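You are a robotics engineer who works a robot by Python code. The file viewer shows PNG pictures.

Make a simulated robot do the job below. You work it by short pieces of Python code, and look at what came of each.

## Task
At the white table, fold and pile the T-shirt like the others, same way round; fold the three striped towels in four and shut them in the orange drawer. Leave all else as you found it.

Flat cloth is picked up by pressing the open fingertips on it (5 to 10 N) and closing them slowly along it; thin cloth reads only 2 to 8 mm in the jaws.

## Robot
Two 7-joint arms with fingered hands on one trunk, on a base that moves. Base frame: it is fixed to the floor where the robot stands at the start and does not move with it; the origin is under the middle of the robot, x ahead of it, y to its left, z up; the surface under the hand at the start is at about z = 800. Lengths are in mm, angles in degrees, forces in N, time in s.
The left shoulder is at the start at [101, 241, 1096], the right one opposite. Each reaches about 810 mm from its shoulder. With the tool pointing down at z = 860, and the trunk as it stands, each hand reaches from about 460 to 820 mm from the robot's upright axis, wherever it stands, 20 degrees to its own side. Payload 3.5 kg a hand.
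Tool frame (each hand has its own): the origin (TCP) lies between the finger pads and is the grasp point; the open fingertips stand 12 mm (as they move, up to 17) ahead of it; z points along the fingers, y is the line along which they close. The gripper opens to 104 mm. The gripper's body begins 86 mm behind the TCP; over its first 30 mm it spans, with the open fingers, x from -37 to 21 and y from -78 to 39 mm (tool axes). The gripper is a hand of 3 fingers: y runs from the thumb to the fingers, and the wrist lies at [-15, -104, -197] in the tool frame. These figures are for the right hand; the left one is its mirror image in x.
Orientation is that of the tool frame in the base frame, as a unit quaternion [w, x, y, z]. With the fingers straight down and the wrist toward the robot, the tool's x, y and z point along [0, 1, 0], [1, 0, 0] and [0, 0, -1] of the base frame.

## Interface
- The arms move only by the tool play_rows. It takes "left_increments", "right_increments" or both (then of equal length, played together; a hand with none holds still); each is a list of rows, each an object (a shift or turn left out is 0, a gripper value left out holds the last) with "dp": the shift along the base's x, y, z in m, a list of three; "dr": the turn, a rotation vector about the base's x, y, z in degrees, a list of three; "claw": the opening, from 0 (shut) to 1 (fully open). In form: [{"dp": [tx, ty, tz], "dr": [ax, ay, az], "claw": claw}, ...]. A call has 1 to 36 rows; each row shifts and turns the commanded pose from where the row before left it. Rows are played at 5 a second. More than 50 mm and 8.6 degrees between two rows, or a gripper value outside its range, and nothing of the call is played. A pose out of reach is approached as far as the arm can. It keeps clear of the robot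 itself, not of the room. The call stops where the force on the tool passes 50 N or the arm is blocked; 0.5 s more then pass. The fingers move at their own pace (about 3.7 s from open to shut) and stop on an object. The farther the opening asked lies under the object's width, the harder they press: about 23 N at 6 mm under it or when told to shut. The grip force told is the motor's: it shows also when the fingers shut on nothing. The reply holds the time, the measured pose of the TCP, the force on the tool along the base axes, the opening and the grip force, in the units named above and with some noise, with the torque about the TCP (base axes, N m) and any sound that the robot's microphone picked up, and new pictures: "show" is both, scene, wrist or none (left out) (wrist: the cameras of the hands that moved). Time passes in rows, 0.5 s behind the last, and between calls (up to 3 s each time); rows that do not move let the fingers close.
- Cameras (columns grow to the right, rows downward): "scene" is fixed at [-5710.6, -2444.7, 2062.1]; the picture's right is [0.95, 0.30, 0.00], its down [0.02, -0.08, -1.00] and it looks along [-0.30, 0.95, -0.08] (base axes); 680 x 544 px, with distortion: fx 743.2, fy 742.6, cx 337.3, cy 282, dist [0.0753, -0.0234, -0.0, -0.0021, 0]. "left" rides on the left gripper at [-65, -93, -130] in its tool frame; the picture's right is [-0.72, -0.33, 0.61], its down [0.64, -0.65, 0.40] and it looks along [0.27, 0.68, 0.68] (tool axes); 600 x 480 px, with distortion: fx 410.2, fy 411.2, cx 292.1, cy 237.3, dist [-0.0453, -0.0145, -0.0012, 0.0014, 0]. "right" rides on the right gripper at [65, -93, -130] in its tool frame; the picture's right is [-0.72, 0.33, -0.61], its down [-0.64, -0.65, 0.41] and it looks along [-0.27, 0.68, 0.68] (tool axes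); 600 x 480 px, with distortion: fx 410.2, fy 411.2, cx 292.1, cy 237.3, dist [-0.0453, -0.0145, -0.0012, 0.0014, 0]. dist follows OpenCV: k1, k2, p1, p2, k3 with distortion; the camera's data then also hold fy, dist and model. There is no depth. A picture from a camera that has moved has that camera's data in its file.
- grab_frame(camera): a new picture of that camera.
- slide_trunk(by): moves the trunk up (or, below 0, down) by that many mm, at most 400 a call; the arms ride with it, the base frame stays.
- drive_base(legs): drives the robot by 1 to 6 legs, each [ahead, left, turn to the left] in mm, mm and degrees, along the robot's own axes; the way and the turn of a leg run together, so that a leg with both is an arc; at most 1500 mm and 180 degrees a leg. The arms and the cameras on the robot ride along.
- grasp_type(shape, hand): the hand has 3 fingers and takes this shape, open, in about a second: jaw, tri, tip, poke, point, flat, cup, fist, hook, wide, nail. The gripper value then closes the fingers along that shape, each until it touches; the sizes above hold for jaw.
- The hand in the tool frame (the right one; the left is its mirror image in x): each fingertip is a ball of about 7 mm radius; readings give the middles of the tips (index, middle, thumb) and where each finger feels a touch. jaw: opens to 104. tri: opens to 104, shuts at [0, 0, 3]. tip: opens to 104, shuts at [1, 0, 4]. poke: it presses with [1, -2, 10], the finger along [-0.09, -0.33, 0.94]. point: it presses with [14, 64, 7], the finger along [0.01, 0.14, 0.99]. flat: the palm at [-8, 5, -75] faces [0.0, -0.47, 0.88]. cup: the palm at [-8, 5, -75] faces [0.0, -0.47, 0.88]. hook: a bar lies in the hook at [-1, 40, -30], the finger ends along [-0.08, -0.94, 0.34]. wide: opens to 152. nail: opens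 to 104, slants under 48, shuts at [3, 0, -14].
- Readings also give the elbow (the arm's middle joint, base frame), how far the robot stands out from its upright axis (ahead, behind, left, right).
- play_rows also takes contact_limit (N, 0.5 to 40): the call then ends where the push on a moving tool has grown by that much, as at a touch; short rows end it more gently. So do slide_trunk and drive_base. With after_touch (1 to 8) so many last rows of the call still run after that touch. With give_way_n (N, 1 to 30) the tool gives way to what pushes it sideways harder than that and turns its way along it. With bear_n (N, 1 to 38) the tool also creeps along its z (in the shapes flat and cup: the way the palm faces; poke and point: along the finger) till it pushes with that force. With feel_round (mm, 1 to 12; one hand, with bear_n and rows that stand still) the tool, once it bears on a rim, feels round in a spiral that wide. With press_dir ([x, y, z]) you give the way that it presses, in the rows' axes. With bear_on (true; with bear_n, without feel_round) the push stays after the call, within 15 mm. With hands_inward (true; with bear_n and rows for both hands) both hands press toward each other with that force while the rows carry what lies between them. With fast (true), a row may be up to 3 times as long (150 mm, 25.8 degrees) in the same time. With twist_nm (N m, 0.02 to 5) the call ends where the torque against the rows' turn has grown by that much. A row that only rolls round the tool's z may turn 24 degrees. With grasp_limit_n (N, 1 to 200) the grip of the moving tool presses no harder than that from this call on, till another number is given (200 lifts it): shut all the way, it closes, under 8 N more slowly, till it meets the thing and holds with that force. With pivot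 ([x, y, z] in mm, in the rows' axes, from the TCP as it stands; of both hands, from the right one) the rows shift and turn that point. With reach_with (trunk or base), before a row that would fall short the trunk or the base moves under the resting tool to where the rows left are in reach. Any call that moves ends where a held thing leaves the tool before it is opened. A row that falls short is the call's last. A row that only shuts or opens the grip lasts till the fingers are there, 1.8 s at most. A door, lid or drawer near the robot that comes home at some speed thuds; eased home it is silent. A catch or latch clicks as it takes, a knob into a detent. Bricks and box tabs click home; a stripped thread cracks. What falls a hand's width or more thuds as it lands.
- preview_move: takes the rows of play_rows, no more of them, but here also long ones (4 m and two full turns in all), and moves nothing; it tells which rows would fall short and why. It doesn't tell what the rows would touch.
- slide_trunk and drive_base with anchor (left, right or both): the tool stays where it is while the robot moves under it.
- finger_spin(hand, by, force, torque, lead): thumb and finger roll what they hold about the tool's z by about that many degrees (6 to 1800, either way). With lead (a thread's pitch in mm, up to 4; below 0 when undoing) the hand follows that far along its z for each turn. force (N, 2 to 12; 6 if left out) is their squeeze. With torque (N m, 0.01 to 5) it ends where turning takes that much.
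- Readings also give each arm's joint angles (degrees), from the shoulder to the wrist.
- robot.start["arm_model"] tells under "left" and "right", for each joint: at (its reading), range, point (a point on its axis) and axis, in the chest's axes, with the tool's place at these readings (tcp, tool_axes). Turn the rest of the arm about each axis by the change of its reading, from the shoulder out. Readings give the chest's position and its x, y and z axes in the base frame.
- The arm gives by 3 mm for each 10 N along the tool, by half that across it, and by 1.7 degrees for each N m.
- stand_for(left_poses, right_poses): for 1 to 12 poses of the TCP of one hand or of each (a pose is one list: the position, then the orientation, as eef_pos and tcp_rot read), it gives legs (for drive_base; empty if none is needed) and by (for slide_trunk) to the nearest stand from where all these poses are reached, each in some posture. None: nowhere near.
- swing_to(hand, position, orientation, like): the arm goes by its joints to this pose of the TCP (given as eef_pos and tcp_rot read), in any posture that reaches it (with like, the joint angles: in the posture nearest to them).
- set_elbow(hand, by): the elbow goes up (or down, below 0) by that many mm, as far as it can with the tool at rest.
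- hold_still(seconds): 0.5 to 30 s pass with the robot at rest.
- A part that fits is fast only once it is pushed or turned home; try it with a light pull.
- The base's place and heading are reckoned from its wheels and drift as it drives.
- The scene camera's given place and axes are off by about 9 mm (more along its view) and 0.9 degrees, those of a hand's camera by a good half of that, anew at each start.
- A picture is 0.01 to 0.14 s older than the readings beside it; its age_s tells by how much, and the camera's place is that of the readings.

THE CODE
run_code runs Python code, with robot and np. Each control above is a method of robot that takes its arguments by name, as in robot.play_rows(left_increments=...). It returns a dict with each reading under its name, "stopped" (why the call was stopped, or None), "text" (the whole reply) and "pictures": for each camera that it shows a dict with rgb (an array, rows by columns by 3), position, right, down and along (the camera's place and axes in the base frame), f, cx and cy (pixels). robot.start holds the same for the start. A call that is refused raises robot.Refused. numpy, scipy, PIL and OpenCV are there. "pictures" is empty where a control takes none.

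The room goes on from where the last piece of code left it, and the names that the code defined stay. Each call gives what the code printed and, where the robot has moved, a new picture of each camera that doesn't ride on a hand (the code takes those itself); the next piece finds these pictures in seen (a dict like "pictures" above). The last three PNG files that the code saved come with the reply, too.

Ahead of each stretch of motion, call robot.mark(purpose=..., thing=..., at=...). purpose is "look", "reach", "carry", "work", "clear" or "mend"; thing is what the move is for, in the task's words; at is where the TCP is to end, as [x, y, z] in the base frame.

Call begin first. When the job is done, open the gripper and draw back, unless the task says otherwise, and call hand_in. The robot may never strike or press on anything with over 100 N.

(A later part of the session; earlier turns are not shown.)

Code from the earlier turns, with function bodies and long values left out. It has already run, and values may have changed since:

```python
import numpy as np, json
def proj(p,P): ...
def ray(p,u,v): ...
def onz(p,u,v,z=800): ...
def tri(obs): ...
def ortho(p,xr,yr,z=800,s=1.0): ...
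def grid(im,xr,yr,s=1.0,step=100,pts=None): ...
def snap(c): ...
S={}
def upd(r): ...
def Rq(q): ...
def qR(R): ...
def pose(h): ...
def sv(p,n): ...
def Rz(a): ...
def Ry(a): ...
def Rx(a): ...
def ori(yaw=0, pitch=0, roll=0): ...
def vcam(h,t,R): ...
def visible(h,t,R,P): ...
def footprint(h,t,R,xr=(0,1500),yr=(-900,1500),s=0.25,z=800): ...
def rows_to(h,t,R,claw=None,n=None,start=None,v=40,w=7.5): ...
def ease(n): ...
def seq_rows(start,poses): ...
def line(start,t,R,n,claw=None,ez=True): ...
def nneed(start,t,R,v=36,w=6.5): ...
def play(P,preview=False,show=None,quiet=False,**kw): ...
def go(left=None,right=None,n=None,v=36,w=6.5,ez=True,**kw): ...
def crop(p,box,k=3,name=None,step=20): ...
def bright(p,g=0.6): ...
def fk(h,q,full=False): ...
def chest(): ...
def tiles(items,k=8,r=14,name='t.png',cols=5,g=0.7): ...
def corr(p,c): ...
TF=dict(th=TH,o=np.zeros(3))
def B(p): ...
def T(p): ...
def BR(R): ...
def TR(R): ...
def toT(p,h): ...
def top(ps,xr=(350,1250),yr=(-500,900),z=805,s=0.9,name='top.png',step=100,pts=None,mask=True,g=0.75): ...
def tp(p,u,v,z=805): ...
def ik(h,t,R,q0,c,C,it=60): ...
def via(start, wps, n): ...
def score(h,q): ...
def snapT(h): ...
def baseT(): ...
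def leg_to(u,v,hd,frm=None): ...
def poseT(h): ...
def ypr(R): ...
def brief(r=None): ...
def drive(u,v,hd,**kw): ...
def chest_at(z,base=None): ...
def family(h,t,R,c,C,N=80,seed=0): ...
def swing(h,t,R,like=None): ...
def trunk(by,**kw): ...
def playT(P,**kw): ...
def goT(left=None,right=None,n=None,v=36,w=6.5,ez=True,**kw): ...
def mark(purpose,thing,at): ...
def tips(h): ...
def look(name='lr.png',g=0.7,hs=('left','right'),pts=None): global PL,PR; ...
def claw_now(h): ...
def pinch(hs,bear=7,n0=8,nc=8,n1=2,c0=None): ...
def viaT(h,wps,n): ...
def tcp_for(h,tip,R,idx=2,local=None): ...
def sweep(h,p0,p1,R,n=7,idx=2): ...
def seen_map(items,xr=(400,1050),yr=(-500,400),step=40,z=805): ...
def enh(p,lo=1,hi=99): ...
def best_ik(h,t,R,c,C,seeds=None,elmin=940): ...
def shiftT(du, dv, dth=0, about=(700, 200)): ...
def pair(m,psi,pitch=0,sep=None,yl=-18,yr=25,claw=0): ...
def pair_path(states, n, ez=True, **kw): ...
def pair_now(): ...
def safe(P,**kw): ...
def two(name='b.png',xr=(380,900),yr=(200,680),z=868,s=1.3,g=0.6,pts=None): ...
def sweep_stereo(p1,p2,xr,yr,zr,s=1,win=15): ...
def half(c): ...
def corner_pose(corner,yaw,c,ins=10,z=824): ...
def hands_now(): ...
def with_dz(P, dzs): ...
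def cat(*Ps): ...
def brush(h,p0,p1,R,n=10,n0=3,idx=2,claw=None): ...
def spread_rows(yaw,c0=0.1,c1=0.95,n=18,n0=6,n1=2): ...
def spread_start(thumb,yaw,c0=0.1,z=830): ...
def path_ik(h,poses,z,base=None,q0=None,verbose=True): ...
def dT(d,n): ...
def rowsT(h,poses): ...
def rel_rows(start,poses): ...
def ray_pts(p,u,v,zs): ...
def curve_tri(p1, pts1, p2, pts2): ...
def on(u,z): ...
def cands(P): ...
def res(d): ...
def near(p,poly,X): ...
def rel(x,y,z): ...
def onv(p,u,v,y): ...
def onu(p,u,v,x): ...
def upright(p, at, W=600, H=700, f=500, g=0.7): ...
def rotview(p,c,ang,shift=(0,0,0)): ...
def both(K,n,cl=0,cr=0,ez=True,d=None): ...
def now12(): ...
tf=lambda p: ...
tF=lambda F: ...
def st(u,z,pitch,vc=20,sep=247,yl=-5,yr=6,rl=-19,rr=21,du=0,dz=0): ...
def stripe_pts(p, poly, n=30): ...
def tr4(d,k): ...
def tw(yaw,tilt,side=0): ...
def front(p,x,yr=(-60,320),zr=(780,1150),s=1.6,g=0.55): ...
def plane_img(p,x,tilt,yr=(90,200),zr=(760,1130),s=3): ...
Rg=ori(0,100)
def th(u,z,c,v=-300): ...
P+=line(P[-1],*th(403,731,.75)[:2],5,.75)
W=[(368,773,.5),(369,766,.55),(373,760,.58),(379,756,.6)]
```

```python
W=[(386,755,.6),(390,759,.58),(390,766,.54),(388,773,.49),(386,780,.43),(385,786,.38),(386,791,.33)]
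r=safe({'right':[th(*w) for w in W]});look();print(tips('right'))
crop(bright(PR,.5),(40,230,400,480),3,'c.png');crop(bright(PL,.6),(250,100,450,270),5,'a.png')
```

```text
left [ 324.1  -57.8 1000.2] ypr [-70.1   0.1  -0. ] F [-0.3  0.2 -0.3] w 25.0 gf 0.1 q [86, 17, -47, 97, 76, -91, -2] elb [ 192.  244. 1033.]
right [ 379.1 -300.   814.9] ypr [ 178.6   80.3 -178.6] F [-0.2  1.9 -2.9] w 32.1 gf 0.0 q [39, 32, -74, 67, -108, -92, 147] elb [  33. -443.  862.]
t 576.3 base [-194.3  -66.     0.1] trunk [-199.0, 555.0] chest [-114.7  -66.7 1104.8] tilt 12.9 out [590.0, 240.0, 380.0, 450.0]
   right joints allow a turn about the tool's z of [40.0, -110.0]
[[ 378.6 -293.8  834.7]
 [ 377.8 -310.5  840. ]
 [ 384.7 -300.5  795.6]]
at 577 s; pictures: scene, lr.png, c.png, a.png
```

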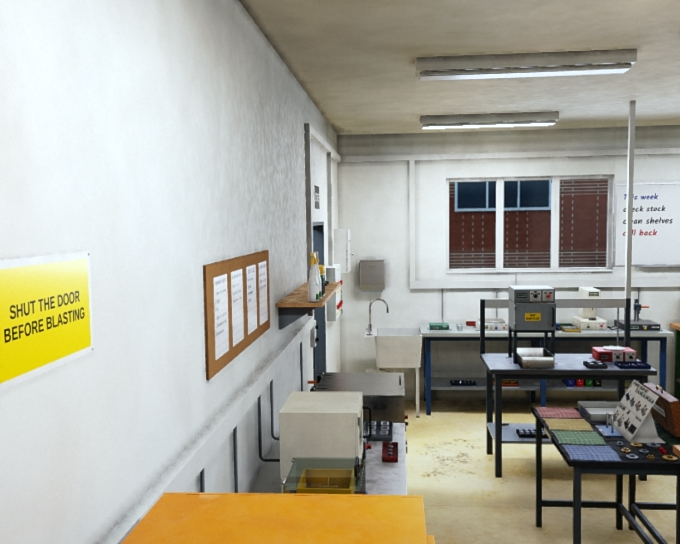

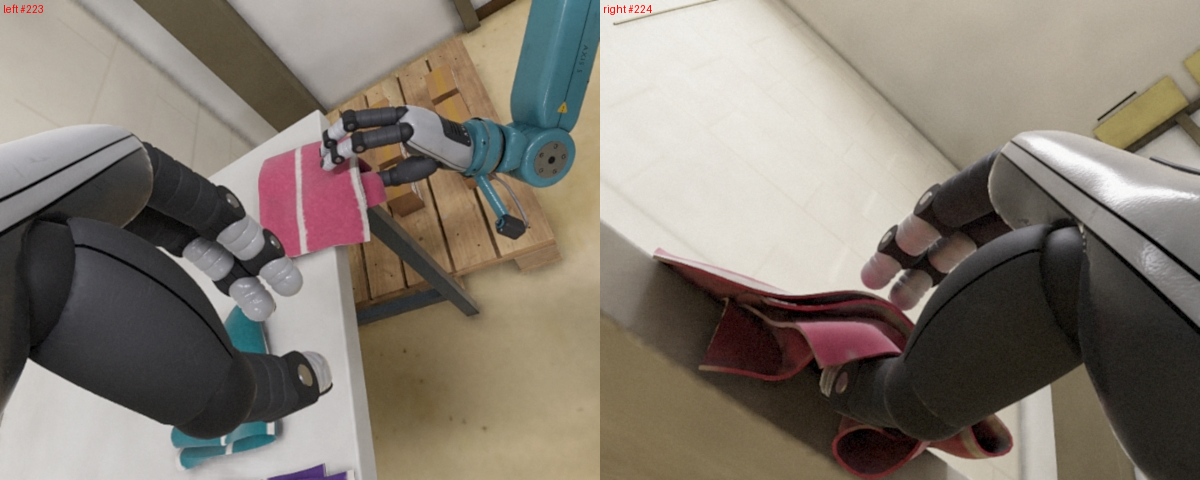

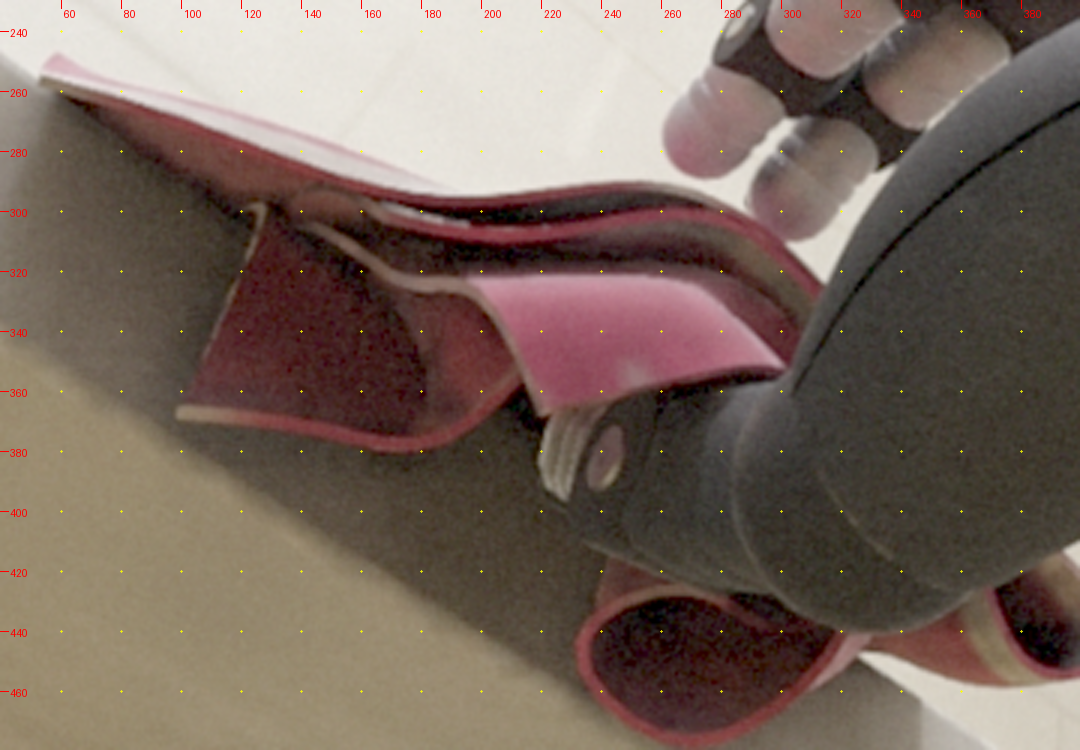

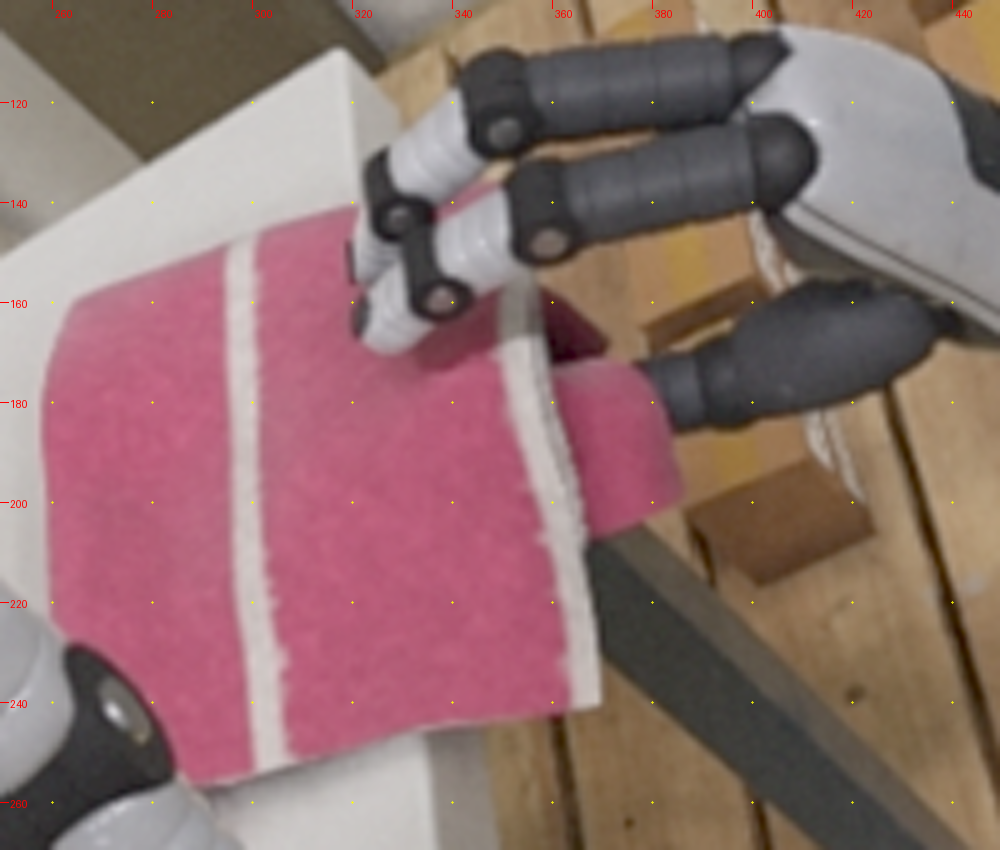

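```python
a=poseT('right')
P=line(a,[388,-300,814],Rg,3,0.3)+line((np.array([388,-300,814.]),Rg),[389,-300,808],Rg,5,0.0,False)
r=playT({'right':P});look();print(tips('right'))
crop(bright(PR,.5),(40,230,400,480),3,'c.png');crop(bright(PL,.6),(250,100,450,270),5,'a.png')
```

```text
left [ 324.   -57.7 1000.2] ypr [-70.1   0.1  -0. ] F [-0.1 -0.3  0.1] w 25.0 gf 0.0 q [86, 17, -47, 97, 76, -91, -2] elb [ 192.  244. 1033.]
right [ 388.8 -300.1  808.2] ypr [-177.7   79.8  177.7] F [ 0.   1.9 -2.1] w 0.0 gf 3.7 q [40, 29, -73, 61, -108, -93, 150] elb [  41. -429.  859.]
t 578.9 base [-194.3  -66.     0.1] trunk [-199.0, 555.0] chest [-114.7  -66.7 1104.8] tilt 12.9 out [600.0, 240.0, 380.0, 430.0]
   right joints allow a turn about the tool's z of [30.0, -110.0]
[[ 392.9 -294.6  814.4]
 [ 392.3 -311.1  814.2]
 [ 395.4 -300.   797.7]]
at 580 s; pictures: scene, lr.png, c.png, a.png
```

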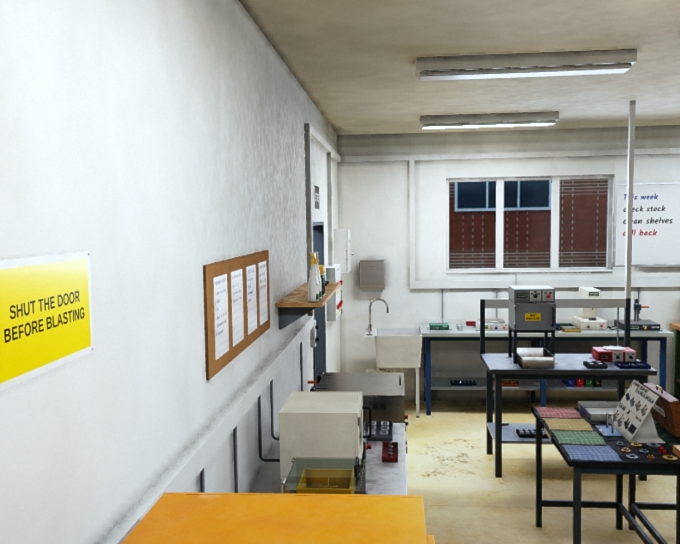

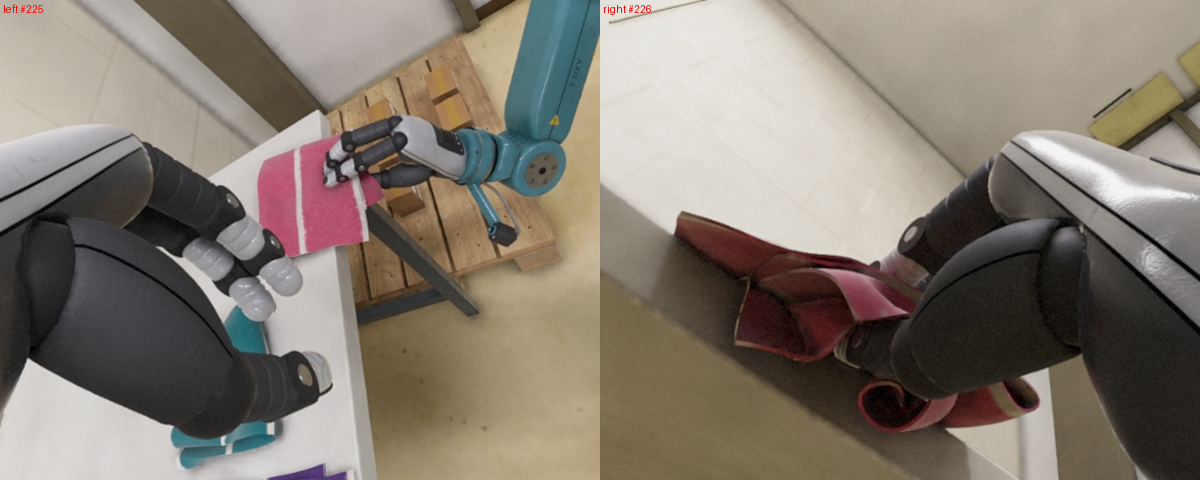

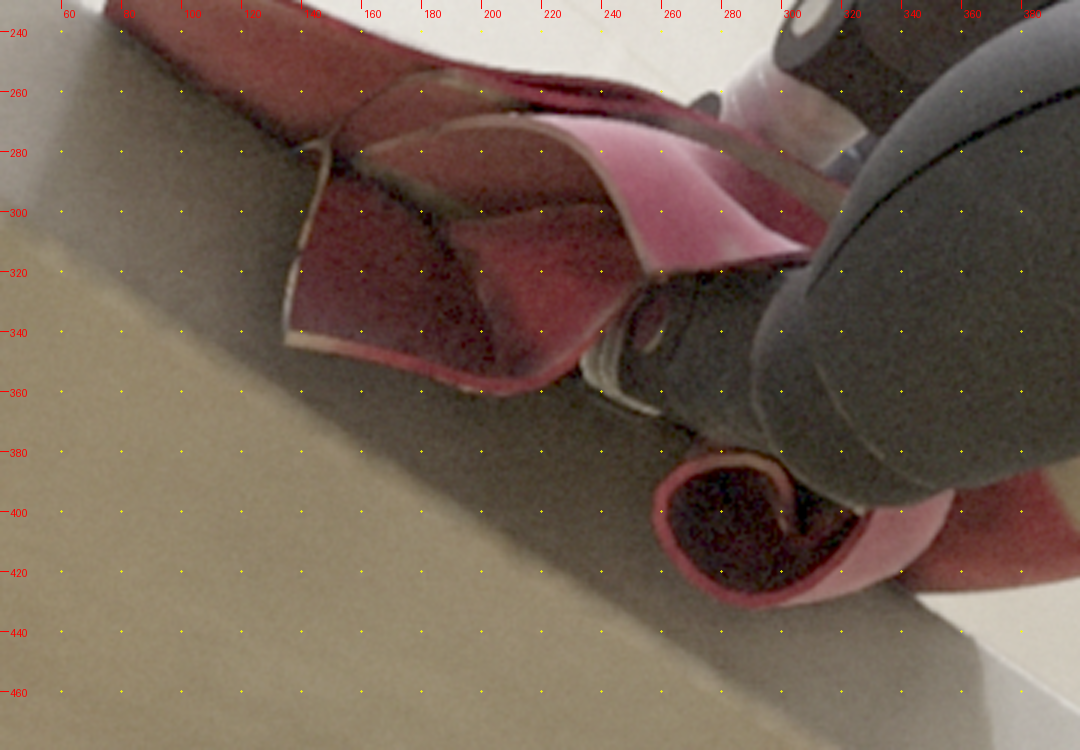

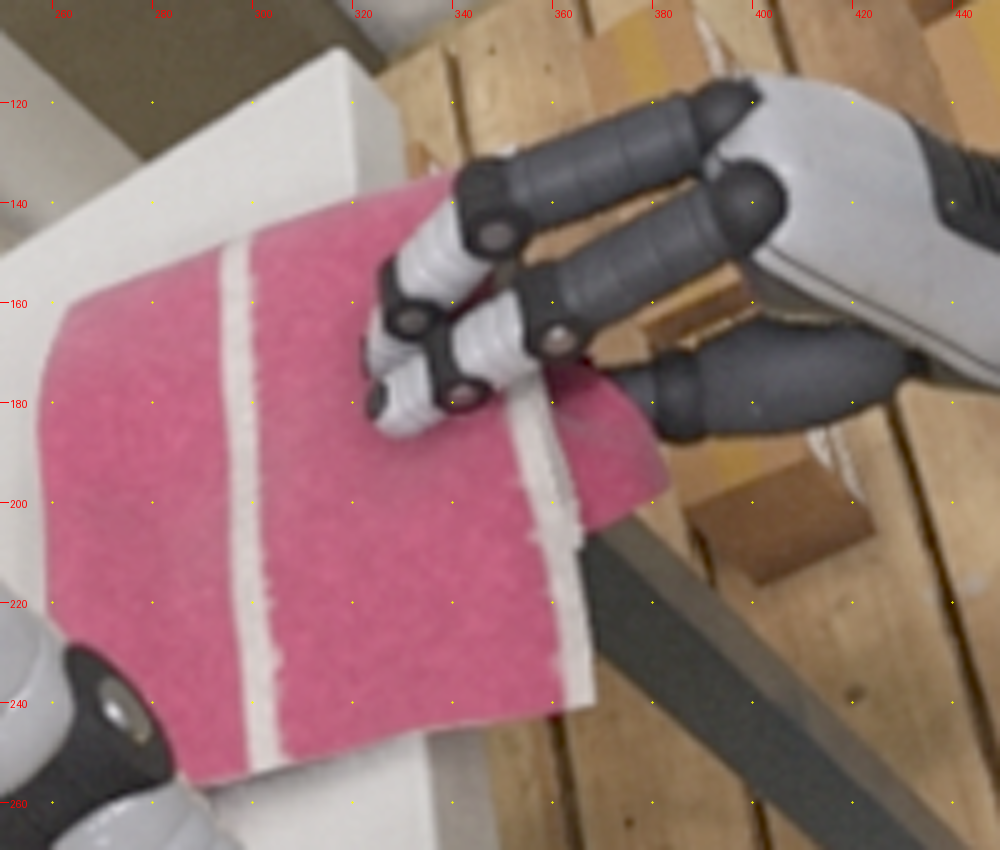

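```python
mark('carry','pink striped towel',[330,330,900])
P=[(poseT('right')[0],Rg,0.0)]*2+viaT('right',[([393,-300,850],ori(0,75),0),([415,-300,905],ori(0,42),0),([420,-295,950],ori(0,12),0)],19)
r=safe({'right':P});look();crop(bright(PL,.6),(230,0,480,230),4,'a.png')
```

```text
left [ 323.8  -57.9 1000.3] ypr [-70.1   0.1  -0. ] F [-0.4 -0.2 -0.3] w 25.0 gf 0.1 q [86, 17, -47, 97, 76, -91, -2] elb [ 192.  244. 1033.]
right [ 419.9 -294.5  949.4] ypr [ 0.3 12.   0.3] F [-0.4  0.5 -0.7] w 0.0 gf 23.0 q [83, 50, -60, 112, 43, -79, 55] elb [ 111. -522. 1040.]
t 584.4 base [-194.3  -66.     0.1] trunk [-199.0, 555.0] chest [-115.1  -66.7 1105.1] tilt 12.8 out [650.0, 240.0, 380.0, 530.0]
   right joints allow a turn about the tool's z of [140.0, -190.0]
at 585 s; pictures: scene, lr.png, a.png
```

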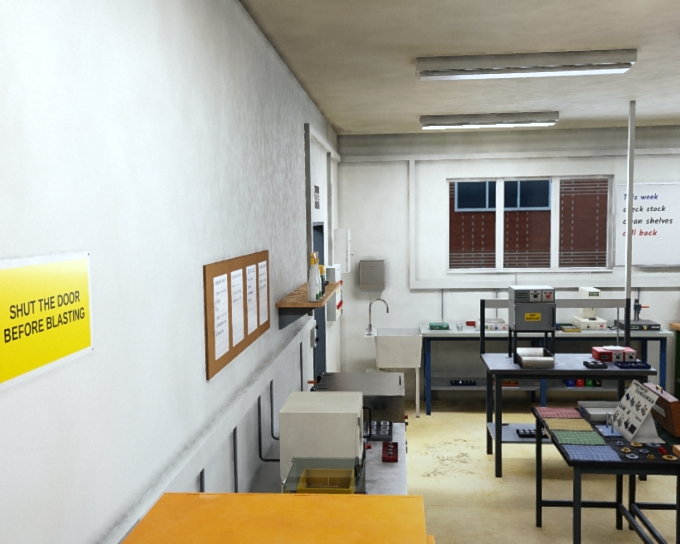

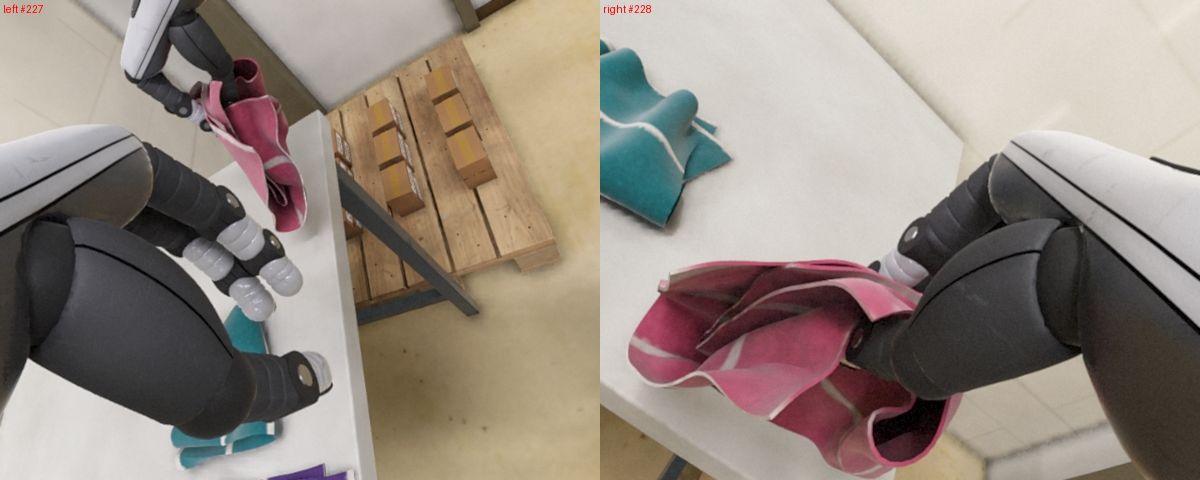

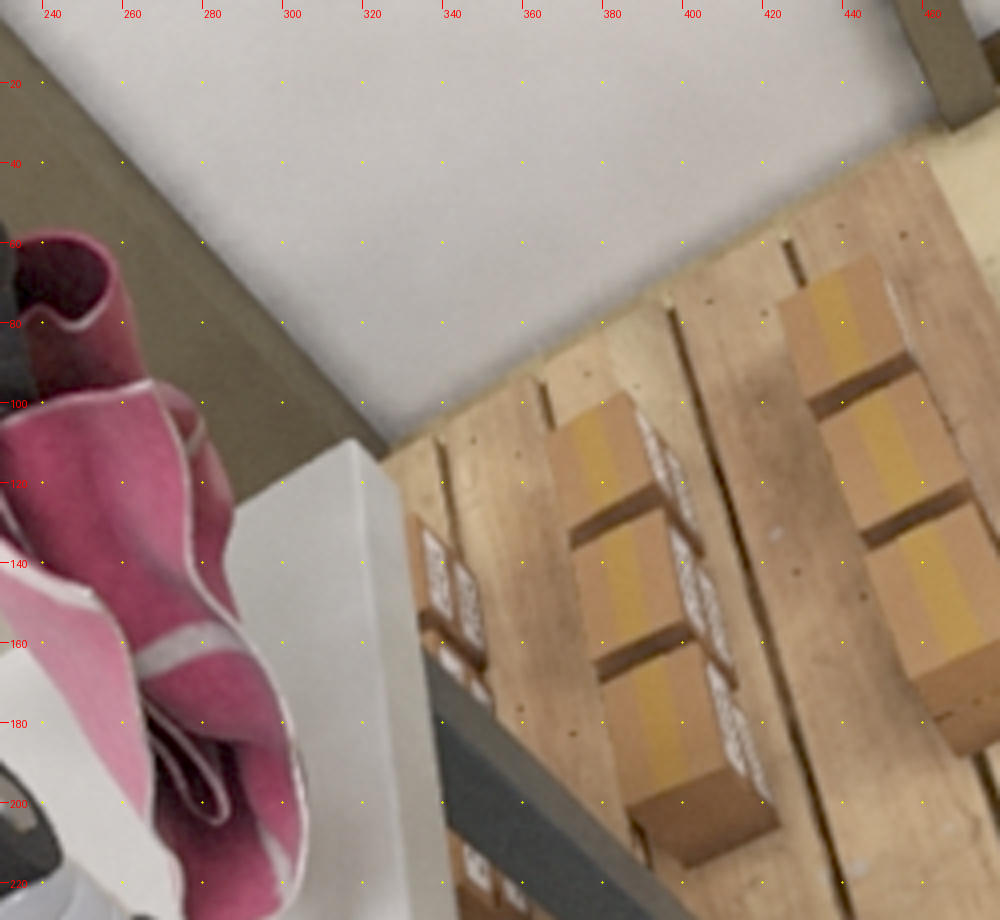

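```python
r=drive(-215,270,0)
mark('reach','orange drawer: its handle',[385,422,753])
r=safe({'left':viaT('left',[([290,380,940],ori(-25,10),0.4),([290,440,860],ori(0,28),0.4)],16)})
look('a.png');PA=PL
r=safe({'left':viaT('left',[([315,428,775],ori(0,65),0.4)],9)})
look('c.png');PB=PL
```

```text
left [ 304.9  264.  1000.2] ypr [-70.4   0.1  -0. ] F [-0.3 -0.2  0.1] w 25.0 gf 0.0 q [86, 17, -47, 97, 76, -91, -2] elb [ 173.  566. 1033.]
right [400.   26.5 949.9] ypr [ 0.  12.1  0.3] F [-0.   0.4 -0.5] w 0.0 gf 22.7 q [83, 50, -60, 112, 43, -79, 55] elb [  89. -199. 1040.]
t 587.8 base [-212.9  255.    -0.1] trunk [-199.0, 555.0] chest [-134.   257.3 1105.1] tilt 12.8 out [650.0, 240.0, 380.0, 530.0]
left [289.4 439.3 860.8] ypr [ 0.  28.   0.2] F [-0.2 -1.6 -1. ] w 39.9 gf 0.0 q [39, 47, -50, 141, -7, -83, 64] elb [  1. 702. 909.]
right [400.   26.6 949.7] ypr [ 0.  12.1  0.3] F [-0.2  0.7  0.1] w 0.0 gf 23.6 q [83, 50, -60, 112, 42, -79, 55] elb [  88. -199. 1040.]
t 593.0 base [-212.9  255.5   -0.1] trunk [-199.0, 555.0] chest [-134.   257.4 1105.1] tilt 12.9 out [650.0, 240.0, 520.0, 530.0]
   left joints allow a turn about the tool's z of [310.0, -80.0]
STOPPED stopped in row 9 (left hand): the arm was blocked (forearm on something outside); the commanded pose is now the measured one
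left [315.8 435.  793.3] ypr [-1.3 62.9  1.3] F [-1.2 -2.7 -2.1] w 39.9 gf 0.0 q [23, 41, -60, 111, -78, -62, 106] elb [-56. 676. 862.]
right [400.1  26.9 951.1] ypr [ 0.  12.1  0.3] F [ 0.   0.1 -0.3] w 0.0 gf 23.2 q [83, 50, -60, 112, 43, -79, 55] elb [  89. -199. 1041.]
t 596.2 base [-213.   255.5   -0.1] trunk [-199.0, 555.0] chest [-133.9  257.5 1104.8] tilt 12.9 out [650.0, 240.0, 490.0, 530.0]
   left joints allow a turn about the tool's z of [280.0, -120.0]
   the left forearm leant on something, up to 47 N 
   hardest press of base, trunk or arm so far 47 N
   stops so far 1
   stopped in row 9 (left hand) the arm was blocked (forearm on something outside); the commanded pose is now the measured one
at 597 s; hardest press of base, trunk or arm so far: 47 N; pictures: scene, a.png, c.png
```

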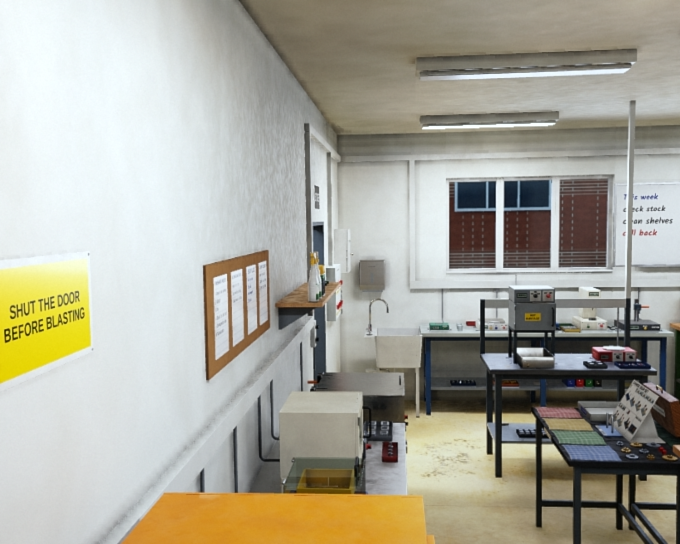

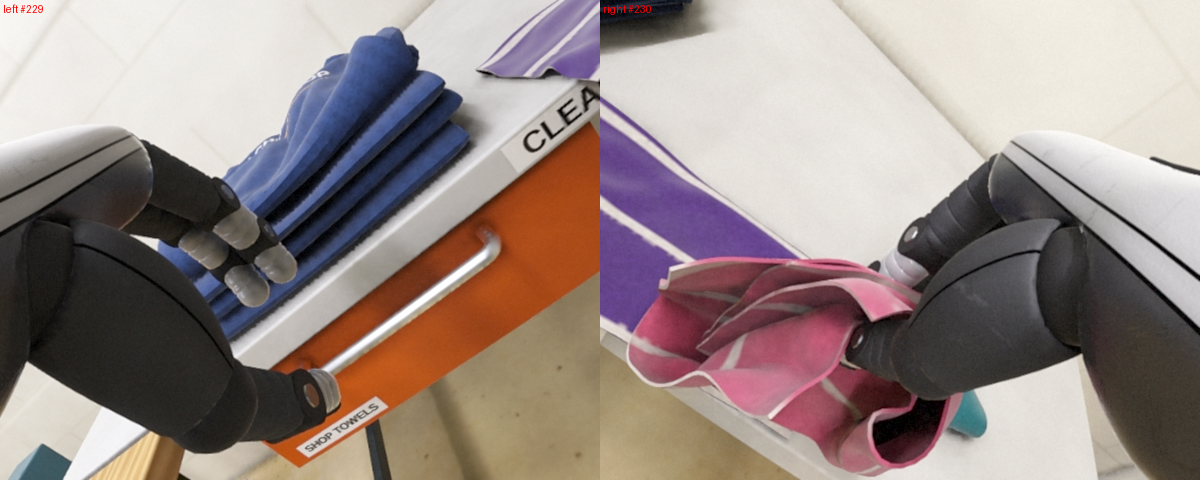

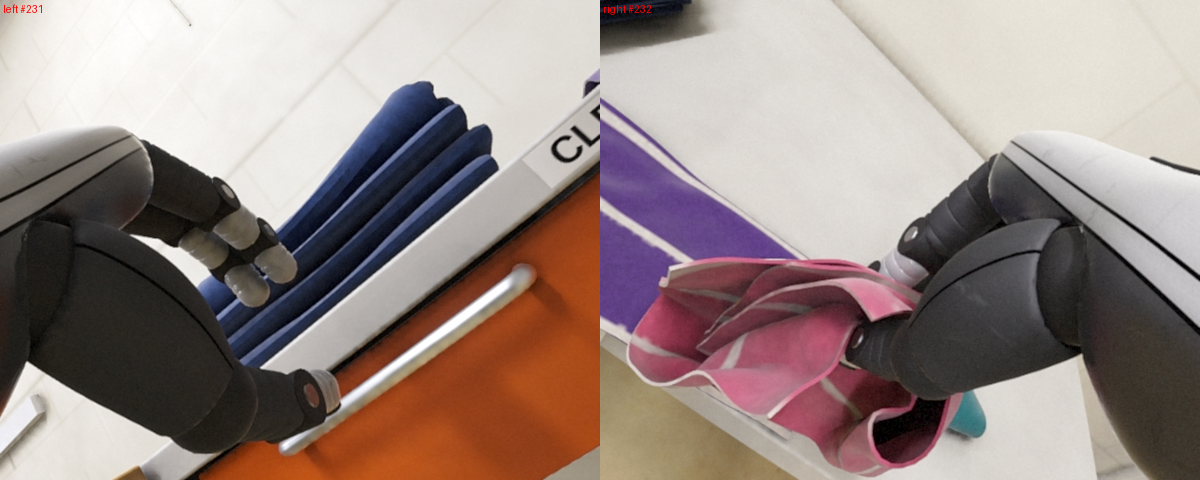

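```python
print(Rz(-TF['th']).apply(S['left_contact_force']))
path_ik('left',[(np.array([312,425,815.]),ori(0,55)),(np.array([305,405,850.]),ori(0,42))],1105)
for bv in(150,110,70):
    print(bv)
    path_ik('left',[(np.array([310,422,800.]),ori(0,55)),(np.array([340,422,750.]),ori(0,80)),(np.array([385,422,745.]),ori(0,80))],1105,base=np.array([-215,bv,0.]))
for nm,a,b in[('bar R bend',(494,249),(524,276)),('bar L bend',None,None),('foot R',(482,233),None),('label corner',(503,150),(523,158)),('label low',(517,172),(548,187))]:
    if a and b:print(nm,tri([(PA,*a),(PB,*b)]))
crop(bright(PA,.7),(260,110,600,480),3,'a.png');crop(bright(PB,.7),(260,130,600,480),3,'c.png')
```

```text
[-1.2 -2.7 -2.1]
[312. 425. 815.] [ 0. 55.  0.] err 0 [ 23.  42. -57. 122. -62. -62.  91.] [-52. 680. 867.]
[305. 405. 850.] [ 0. 42.  0.] err 0 [ 29.  39. -54. 134. -35. -73.  68.] [-22. 667. 867.]
150
[310. 422. 800.] [ 0. 55.  0.] err 0 [ 19.  60. -54. 120. -65. -57. 112.] [-76. 639. 931.]
[340. 422. 750.] [ 0. 80.  0.] err 0 [  23.   39.  -57.   79. -108.  -71.  147.] [-52. 561. 857.]
[385. 422. 745.] [ 0. 80.  0.] err 0 [  30.   34.  -58.   68. -109.  -69.  152.] [-20. 538. 853.]
110
[310. 422. 800.] [ 0. 55.  0.] err 0 [ 18.  66. -53. 118. -67. -56. 121.] [-82. 616. 959.]
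[340. 422. 750.] [ 0. 80.  0.] err 0 [  23.   42.  -56.   77. -108.  -72.  152.] [-56. 536. 868.]
[385. 422. 745.] [ 0. 80.  0.] err 0 [  30.   37.  -56.   66. -110.  -69.  157.] [-23. 514. 861.]
70
[310. 422. 800.] [ 0. 55.  0.] err 0 [ 17.  71. -52. 115. -70. -55. 130.] [-87. 589. 984.]
[340. 422. 750.] [ 0. 80.  0.] err 0 [  22.   45.  -54.   74. -109.  -72.  159.] [-58. 509. 878.]
[385. 422. 745.] [ 0. 80.  0.] err 0 [  30.   40.  -56.   62. -111.  -69.  164.] [-25. 486. 869.]
bar R bend (array([406.3, 352.8, 747.2]), [array([ 1.2, -0.9]), array([-1.6,  1.2])])
label corner (array([417.3, 308.9, 795.8]), [array([ 0.2, -0.2]), array([-0.2,  0.2])])
label low (array([419.7, 309.7, 775.2]), [array([-0.1,  0.1]), array([ 0.2, -0.1])])
at 597 s; hardest press of base, trunk or arm so far: 47 N; pictures: a.png, c.png
```

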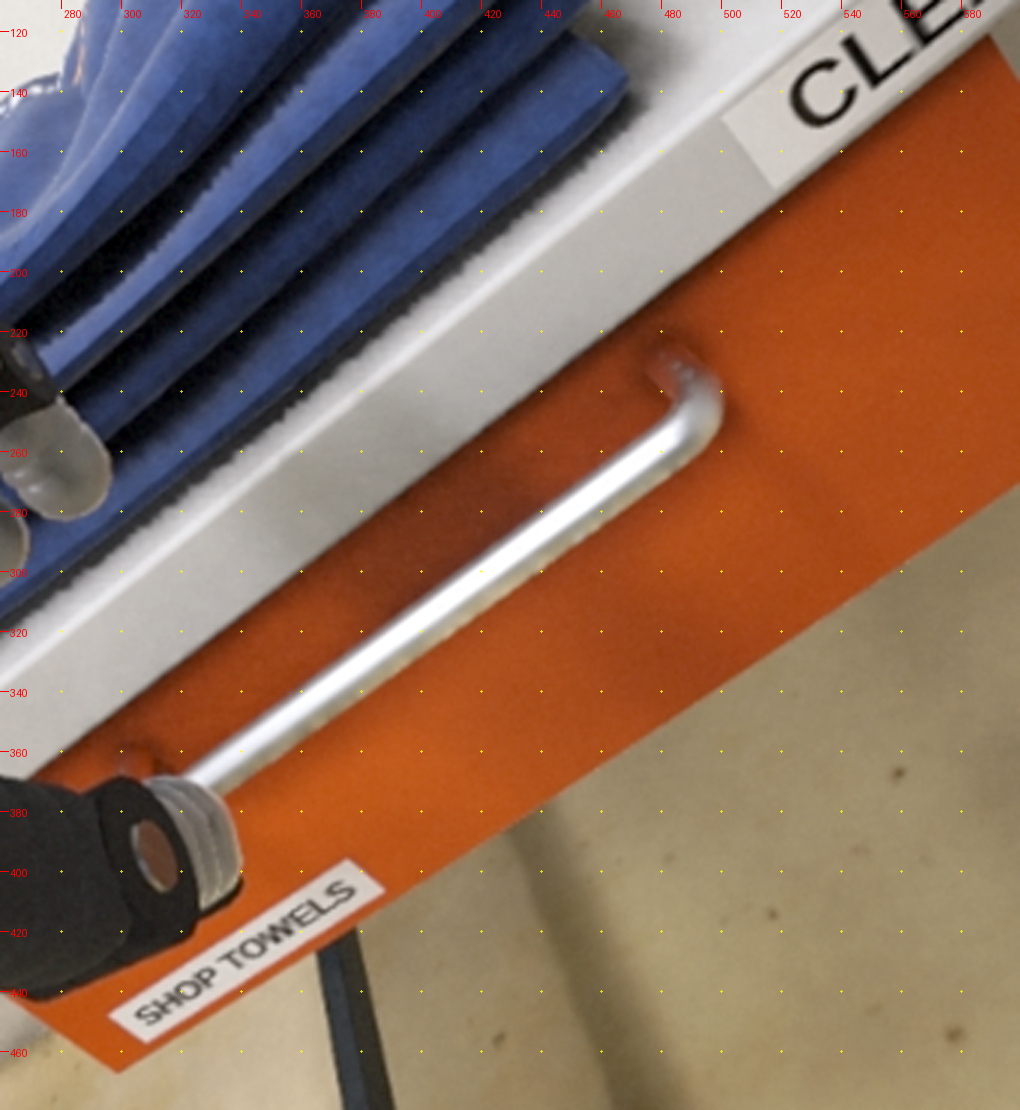

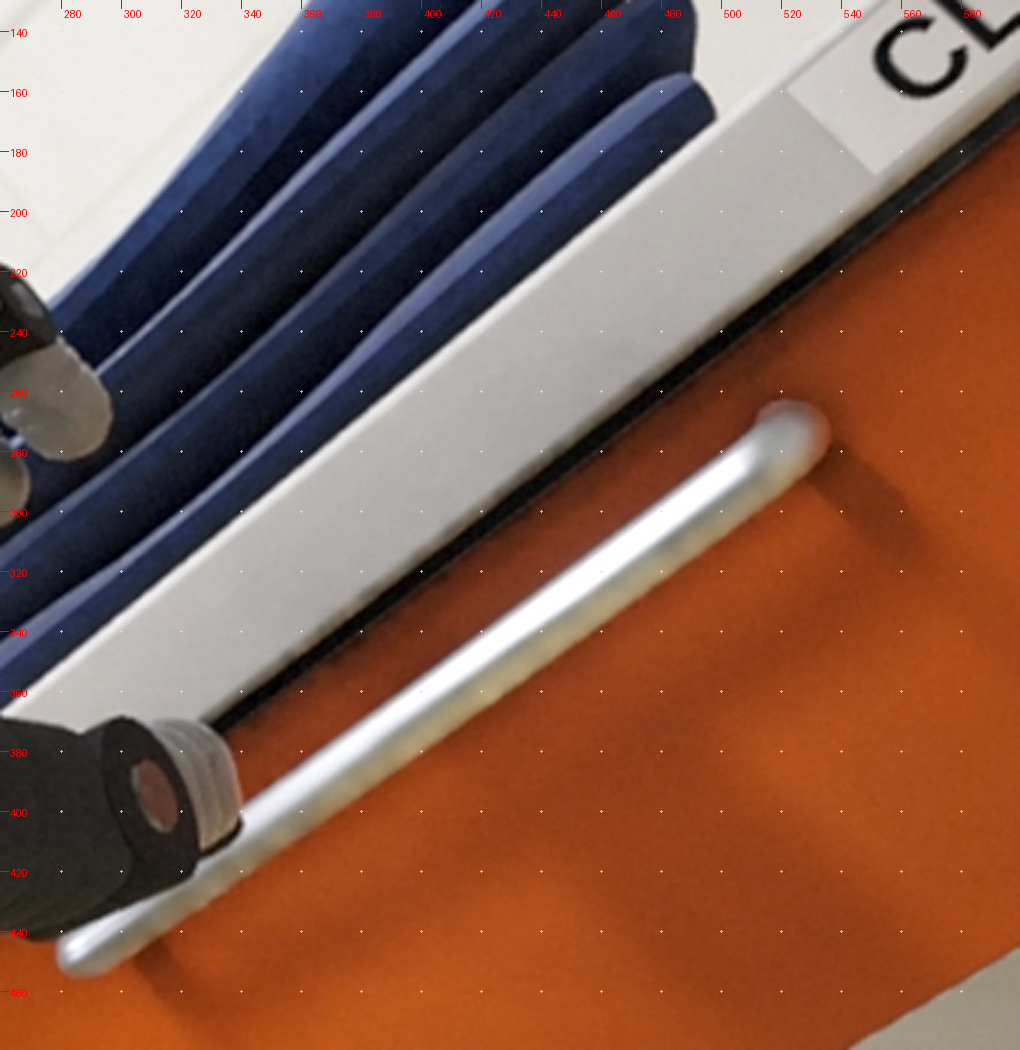

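```python
mark('mend','left arm: get clear of the wooden table',[316,290,833])
r=trunk(40)
r=drive(-213,100,0)
look();PC=PL
```

```text
STOPPED the arm was blocked (no touch is felt but through what it carries); the commanded pose is now the measured one
left [317.  436.3 802.7] ypr [-1.2 63.3  1.3] F [-1.5 -2.6 -2.3] w 39.9 gf 0.1 q [20, 40, -56, 111, -79, -59, 105] elb [-66. 671. 862.]
right [398.2  26.4 959.3] ypr [ 0.  12.1  0.4] F [0.1 0.4 0.4] w 0.0 gf 23.0 q [79, 48, -56, 112, 42, -81, 53] elb [  89. -193. 1035.]
t 597.7 base [-213.   255.4   -0.1] trunk [-203.0, 551.0] chest [-136.8  257.5 1110.2] tilt 12.5 out [650.0, 240.0, 490.0, 520.0]
   the left forearm leant on something, up to 33 N 
   hardest press of base, trunk or arm so far 47 N
   stops so far 2
left [317.  287.4 802. ] ypr [-1.1 63.3  1.4] F [-1.3 -2.5 -2.4] w 39.9 gf 0.0 q [20, 40, -56, 111, -79, -59, 106] elb [-68. 522. 862.]
right [ 399.6 -122.1  958.5] ypr [ 0.2 12.1  0.5] F [-0.2 -0.2 -0.3] w 0.0 gf 22.6 q [79, 48, -56, 112, 42, -81, 53] elb [  90. -344. 1035.]
t 599.8 base [-214.2  105.5    0.2] trunk [-204.0, 550.0] chest [-135.9  107.1 1110. ] tilt 12.5 out [650.0, 240.0, 490.0, 530.0]
   hardest press of base, trunk or arm so far 47 N
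   stops so far 2
at 601 s; hardest press of base, trunk or arm so far: 47 N; pictures: scene, lr.png
```

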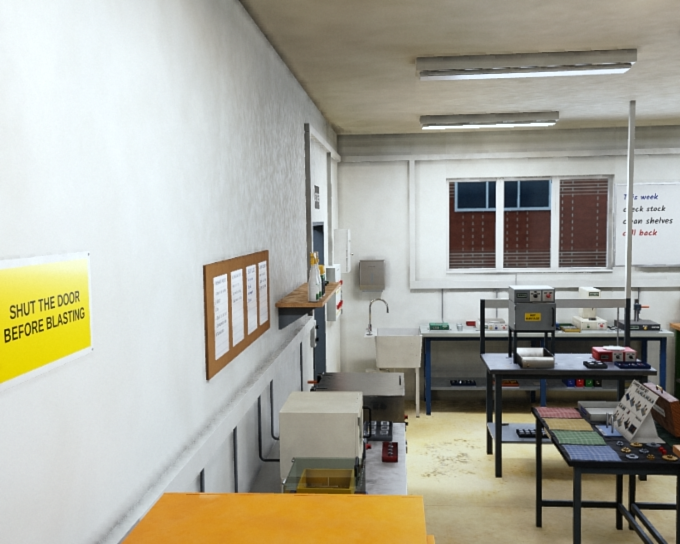

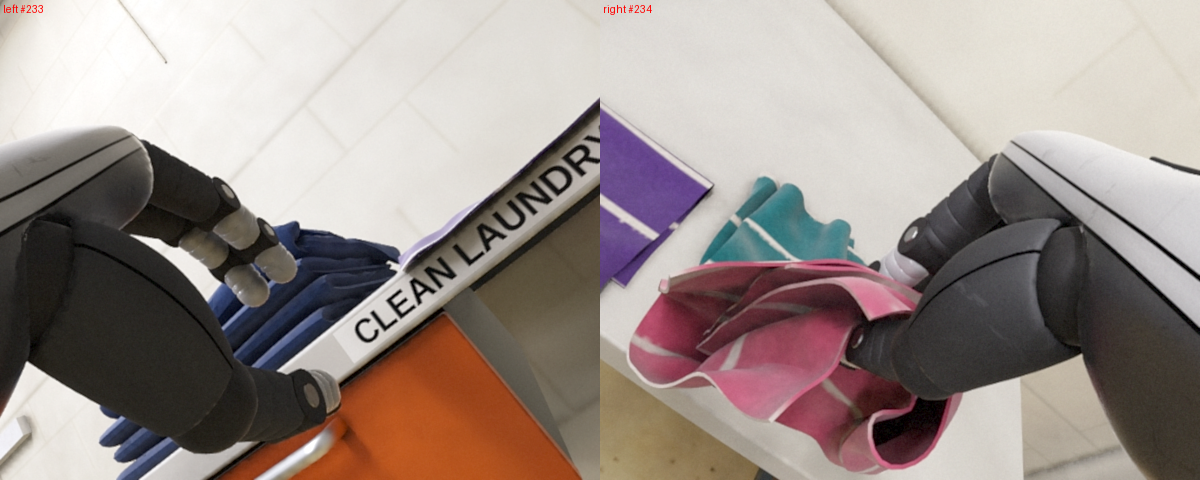

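```python
crop(bright(PC,.7),(240,270,600,480),3,'a.png')
def fitline(views):
    # bar along v at (u,z): intersect the planes of the two images of its centre line
    A=[];b=[]
    for p,pts in views:
        n=np.cross(ray(p,*pts[0]),ray(p,*pts[1]));n/=np.linalg.norm(n);A.append([n[0],n[2]]);b.append(n@np.array(p['position'])-n[1]*430)
    return np.linalg.lstsq(np.array(A),np.array(b),rcond=None)[0]
print('bar u,z',fitline([(PA,[(330,370),(480,260)]),(PB,[(345,406),(510,288)])]))
print('bar ends',onu(PB,284,450,404).round(),onu(PB,522,278,404).round())
print('front',[onu(PA,u,v,437).round() for u,v in[(299,467),(589,122),(600,270),(482,233)]])
print('PC',onu(PC,334,336,418).round(),onu(PC,355,365,419).round(),onu(PC,328,436,404).round(),onu(PC,445,310,437).round())
path_ik('left',[(np.array([u,428,748.]),ori(0,78)) for u in(340,402,330,260,190,120)],1110)
```

```text
bar u,z [407.6 746.7]
bar ends [404. 527. 747.] [404. 353. 747.]
front [array([437., 627., 655.]), array([437., 248., 760.]), array([437., 298., 647.]), array([437., 351., 743.])]
PC [418. 312. 793.] [419. 313. 771.] [404. 348. 748.] [437. 250. 765.]
[340. 428. 748.] [ 0. 78.  0.] err 0 [  23.   44.  -56.   76. -107.  -70.  153.] [-58. 537. 877.]
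[402. 428. 748.] [ 0. 78.  0.] err 0 [  32.   37.  -57.   63. -109.  -66.  159.] [-14. 509. 870.]
[330. 428. 748.] [ 0. 78.  0.] err 0 [  21.   44.  -56.   78. -107.  -71.  153.] [-65. 540. 878.]
[260. 428. 748.] [ 0. 78.  0.] err 0 [  11.   50.  -56.   88. -108.  -78.  149.] [-104.  561.  892.]
[190. 428. 748.] [ 0. 78.  0.] err 0 [   2.   54.  -58.   94. -110.  -86.  146.] [-136.  574.  907.]
[120. 428. 748.] [ 0. 78.  0.] err 0 [  -7.   56.  -60.   96. -114.  -95.  145.] [-164.  581.  921.]
at 601 s; hardest press of base, trunk or arm so far: 47 N; pictures: a.png
```

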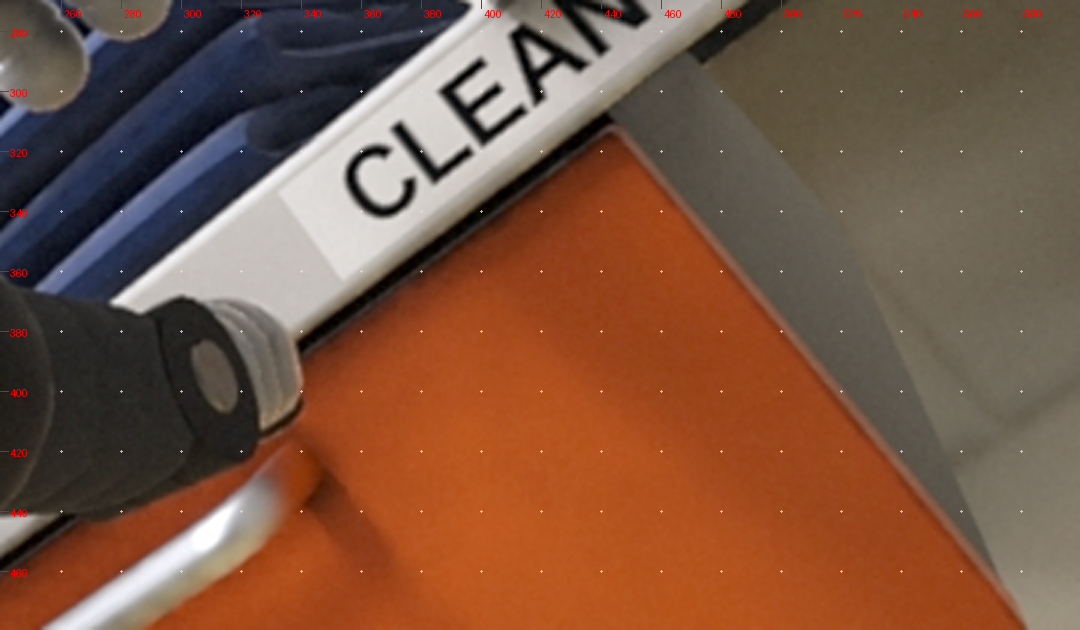

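```python
mark('reach','orange drawer: its handle',[406,420,747])
Rg=ori(0,82)
P=viaT('left',[([335,360,775],ori(0,72),0.2),([368,420,746],Rg,0.2)],11)
r=safe({'left':P});look('a.png',hs=('left',),pts=[[407,v,747] for v in(352,380,420,460,500,527)]);PD=PL;print(tips('left'))
```

```text
left [368.  420.3 745.9] ypr [ 0.6 82.2 -0.8] F [-1.6 -3.1 -3. ] w 20.2 gf 0.1 q [29, 37, -59, 64, -110, -74, 159] elb [-29. 509. 865.]
right [ 399.6 -122.4  958.7] ypr [ 0.2 12.1  0.4] F [ 0.   0.2 -0.3] w 0.0 gf 22.7 q [79, 48, -56, 112, 42, -81, 53] elb [  90. -344. 1035.]
t 604.2 base [-211.3  109.6    0.2] trunk [-204.0, 550.0] chest [-135.9  106.7 1110. ] tilt 12.5 out [650.0, 240.0, 480.0, 520.0]
   left joints allow a turn about the tool's z of [170.0, -30.0]
   hardest press of base, trunk or arm so far 47 N
   stops so far 2
[[374.6 414.1 762.9]
 [374.  431.3 761.6]
 [369.  420.  727.8]]
at 604 s; hardest press of base, trunk or arm so far: 47 N; pictures: scene, a.png
```

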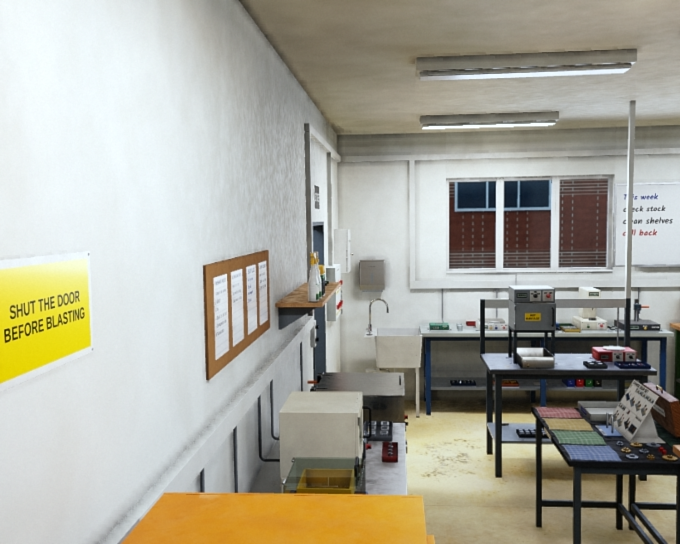

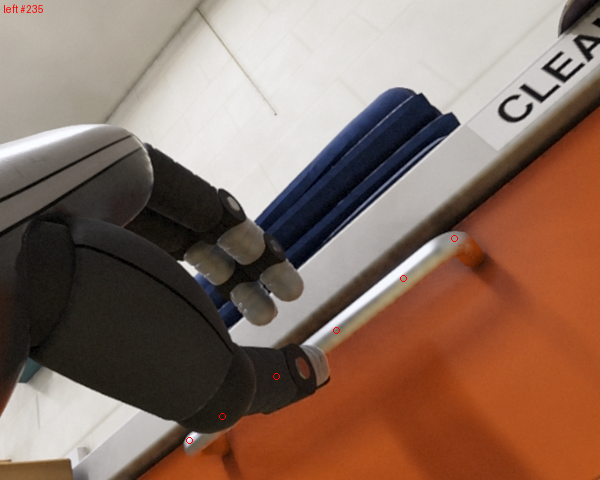

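```python
r=safe({'left':line(poseT('left'),[405,420,744.5],Rg,6,0.2)},contact_limit=5);print(tips('left'))
r=playT({'left':line(poseT('left'),[406,420,747],Rg,3,0.0,False)+[(np.array([406,420,747.]),Rg,0.0)]*3});print(tips('left'))
look('a.png',hs=('left',))
```

```text
left [405.1 420.7 744.5] ypr [-0.2 82.   0.4] F [-2.1 -3.  -2.9] w 20.2 gf 0.1 q [35, 32, -60, 54, -111, -72, 163] elb [  1. 486. 863.]
right [ 399.6 -122.4  958.7] ypr [ 0.2 12.1  0.4] F [-0.1  0.5 -0.2] w 0.0 gf 22.3 q [79, 48, -56, 112, 42, -81, 53] elb [  90. -344. 1035.]
t 606.1 base [-211.3  109.6    0.2] trunk [-204.0, 550.0] chest [-135.9  106.6 1110. ] tilt 12.5 out [650.0, 240.0, 450.0, 520.0]
   left joints allow a turn about the tool's z of [180.0, -20.0]
   hardest press of base, trunk or arm so far 47 N
   stops so far 2
[[411.8 414.5 761.4]
 [411.1 431.7 760.2]
 [406.1 420.4 726.4]]
left [405.6 419.5 745.9] ypr [ 0.1 81.9 -0. ] F [-2.5 -3.3 -3.4] w 7.6 gf 22.8 q [35, 32, -60, 54, -111, -72, 163] elb [  1. 487. 864.]
right [ 399.8 -122.3  958.6] ypr [ 0.2 12.1  0.4] F [-0.1  0.2 -0.4] w 0.0 gf 23.3 q [79, 48, -56, 112, 42, -81, 53] elb [  90. -344. 1035.]
t 608.1 base [-211.3  109.6    0.2] trunk [-204.0, 550.0] chest [-135.7  106.8 1110. ] tilt 12.6 out [650.0, 240.0, 450.0, 520.0]
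   left_mean force [-1.57, -3.5, -3.4]
   left_touch [[-2.6, 7.7, 2.8], [10.3, 7.7, 2.7], [0.0, -2.6, 3.1]]
   right_mean force [-0.13, 0.11, -0.23]
   left joints allow a turn about the tool's z of [180.0, -30.0]
   hardest press of base, trunk or arm so far 47 N
   stops so far 2
[[411.5 413.8 757.2]
 [410.7 429.2 758.1]
 [407.6 419.6 737.2]]
at 608 s; hardest press of base, trunk or arm so far: 47 N; pictures: scene, a.png
```

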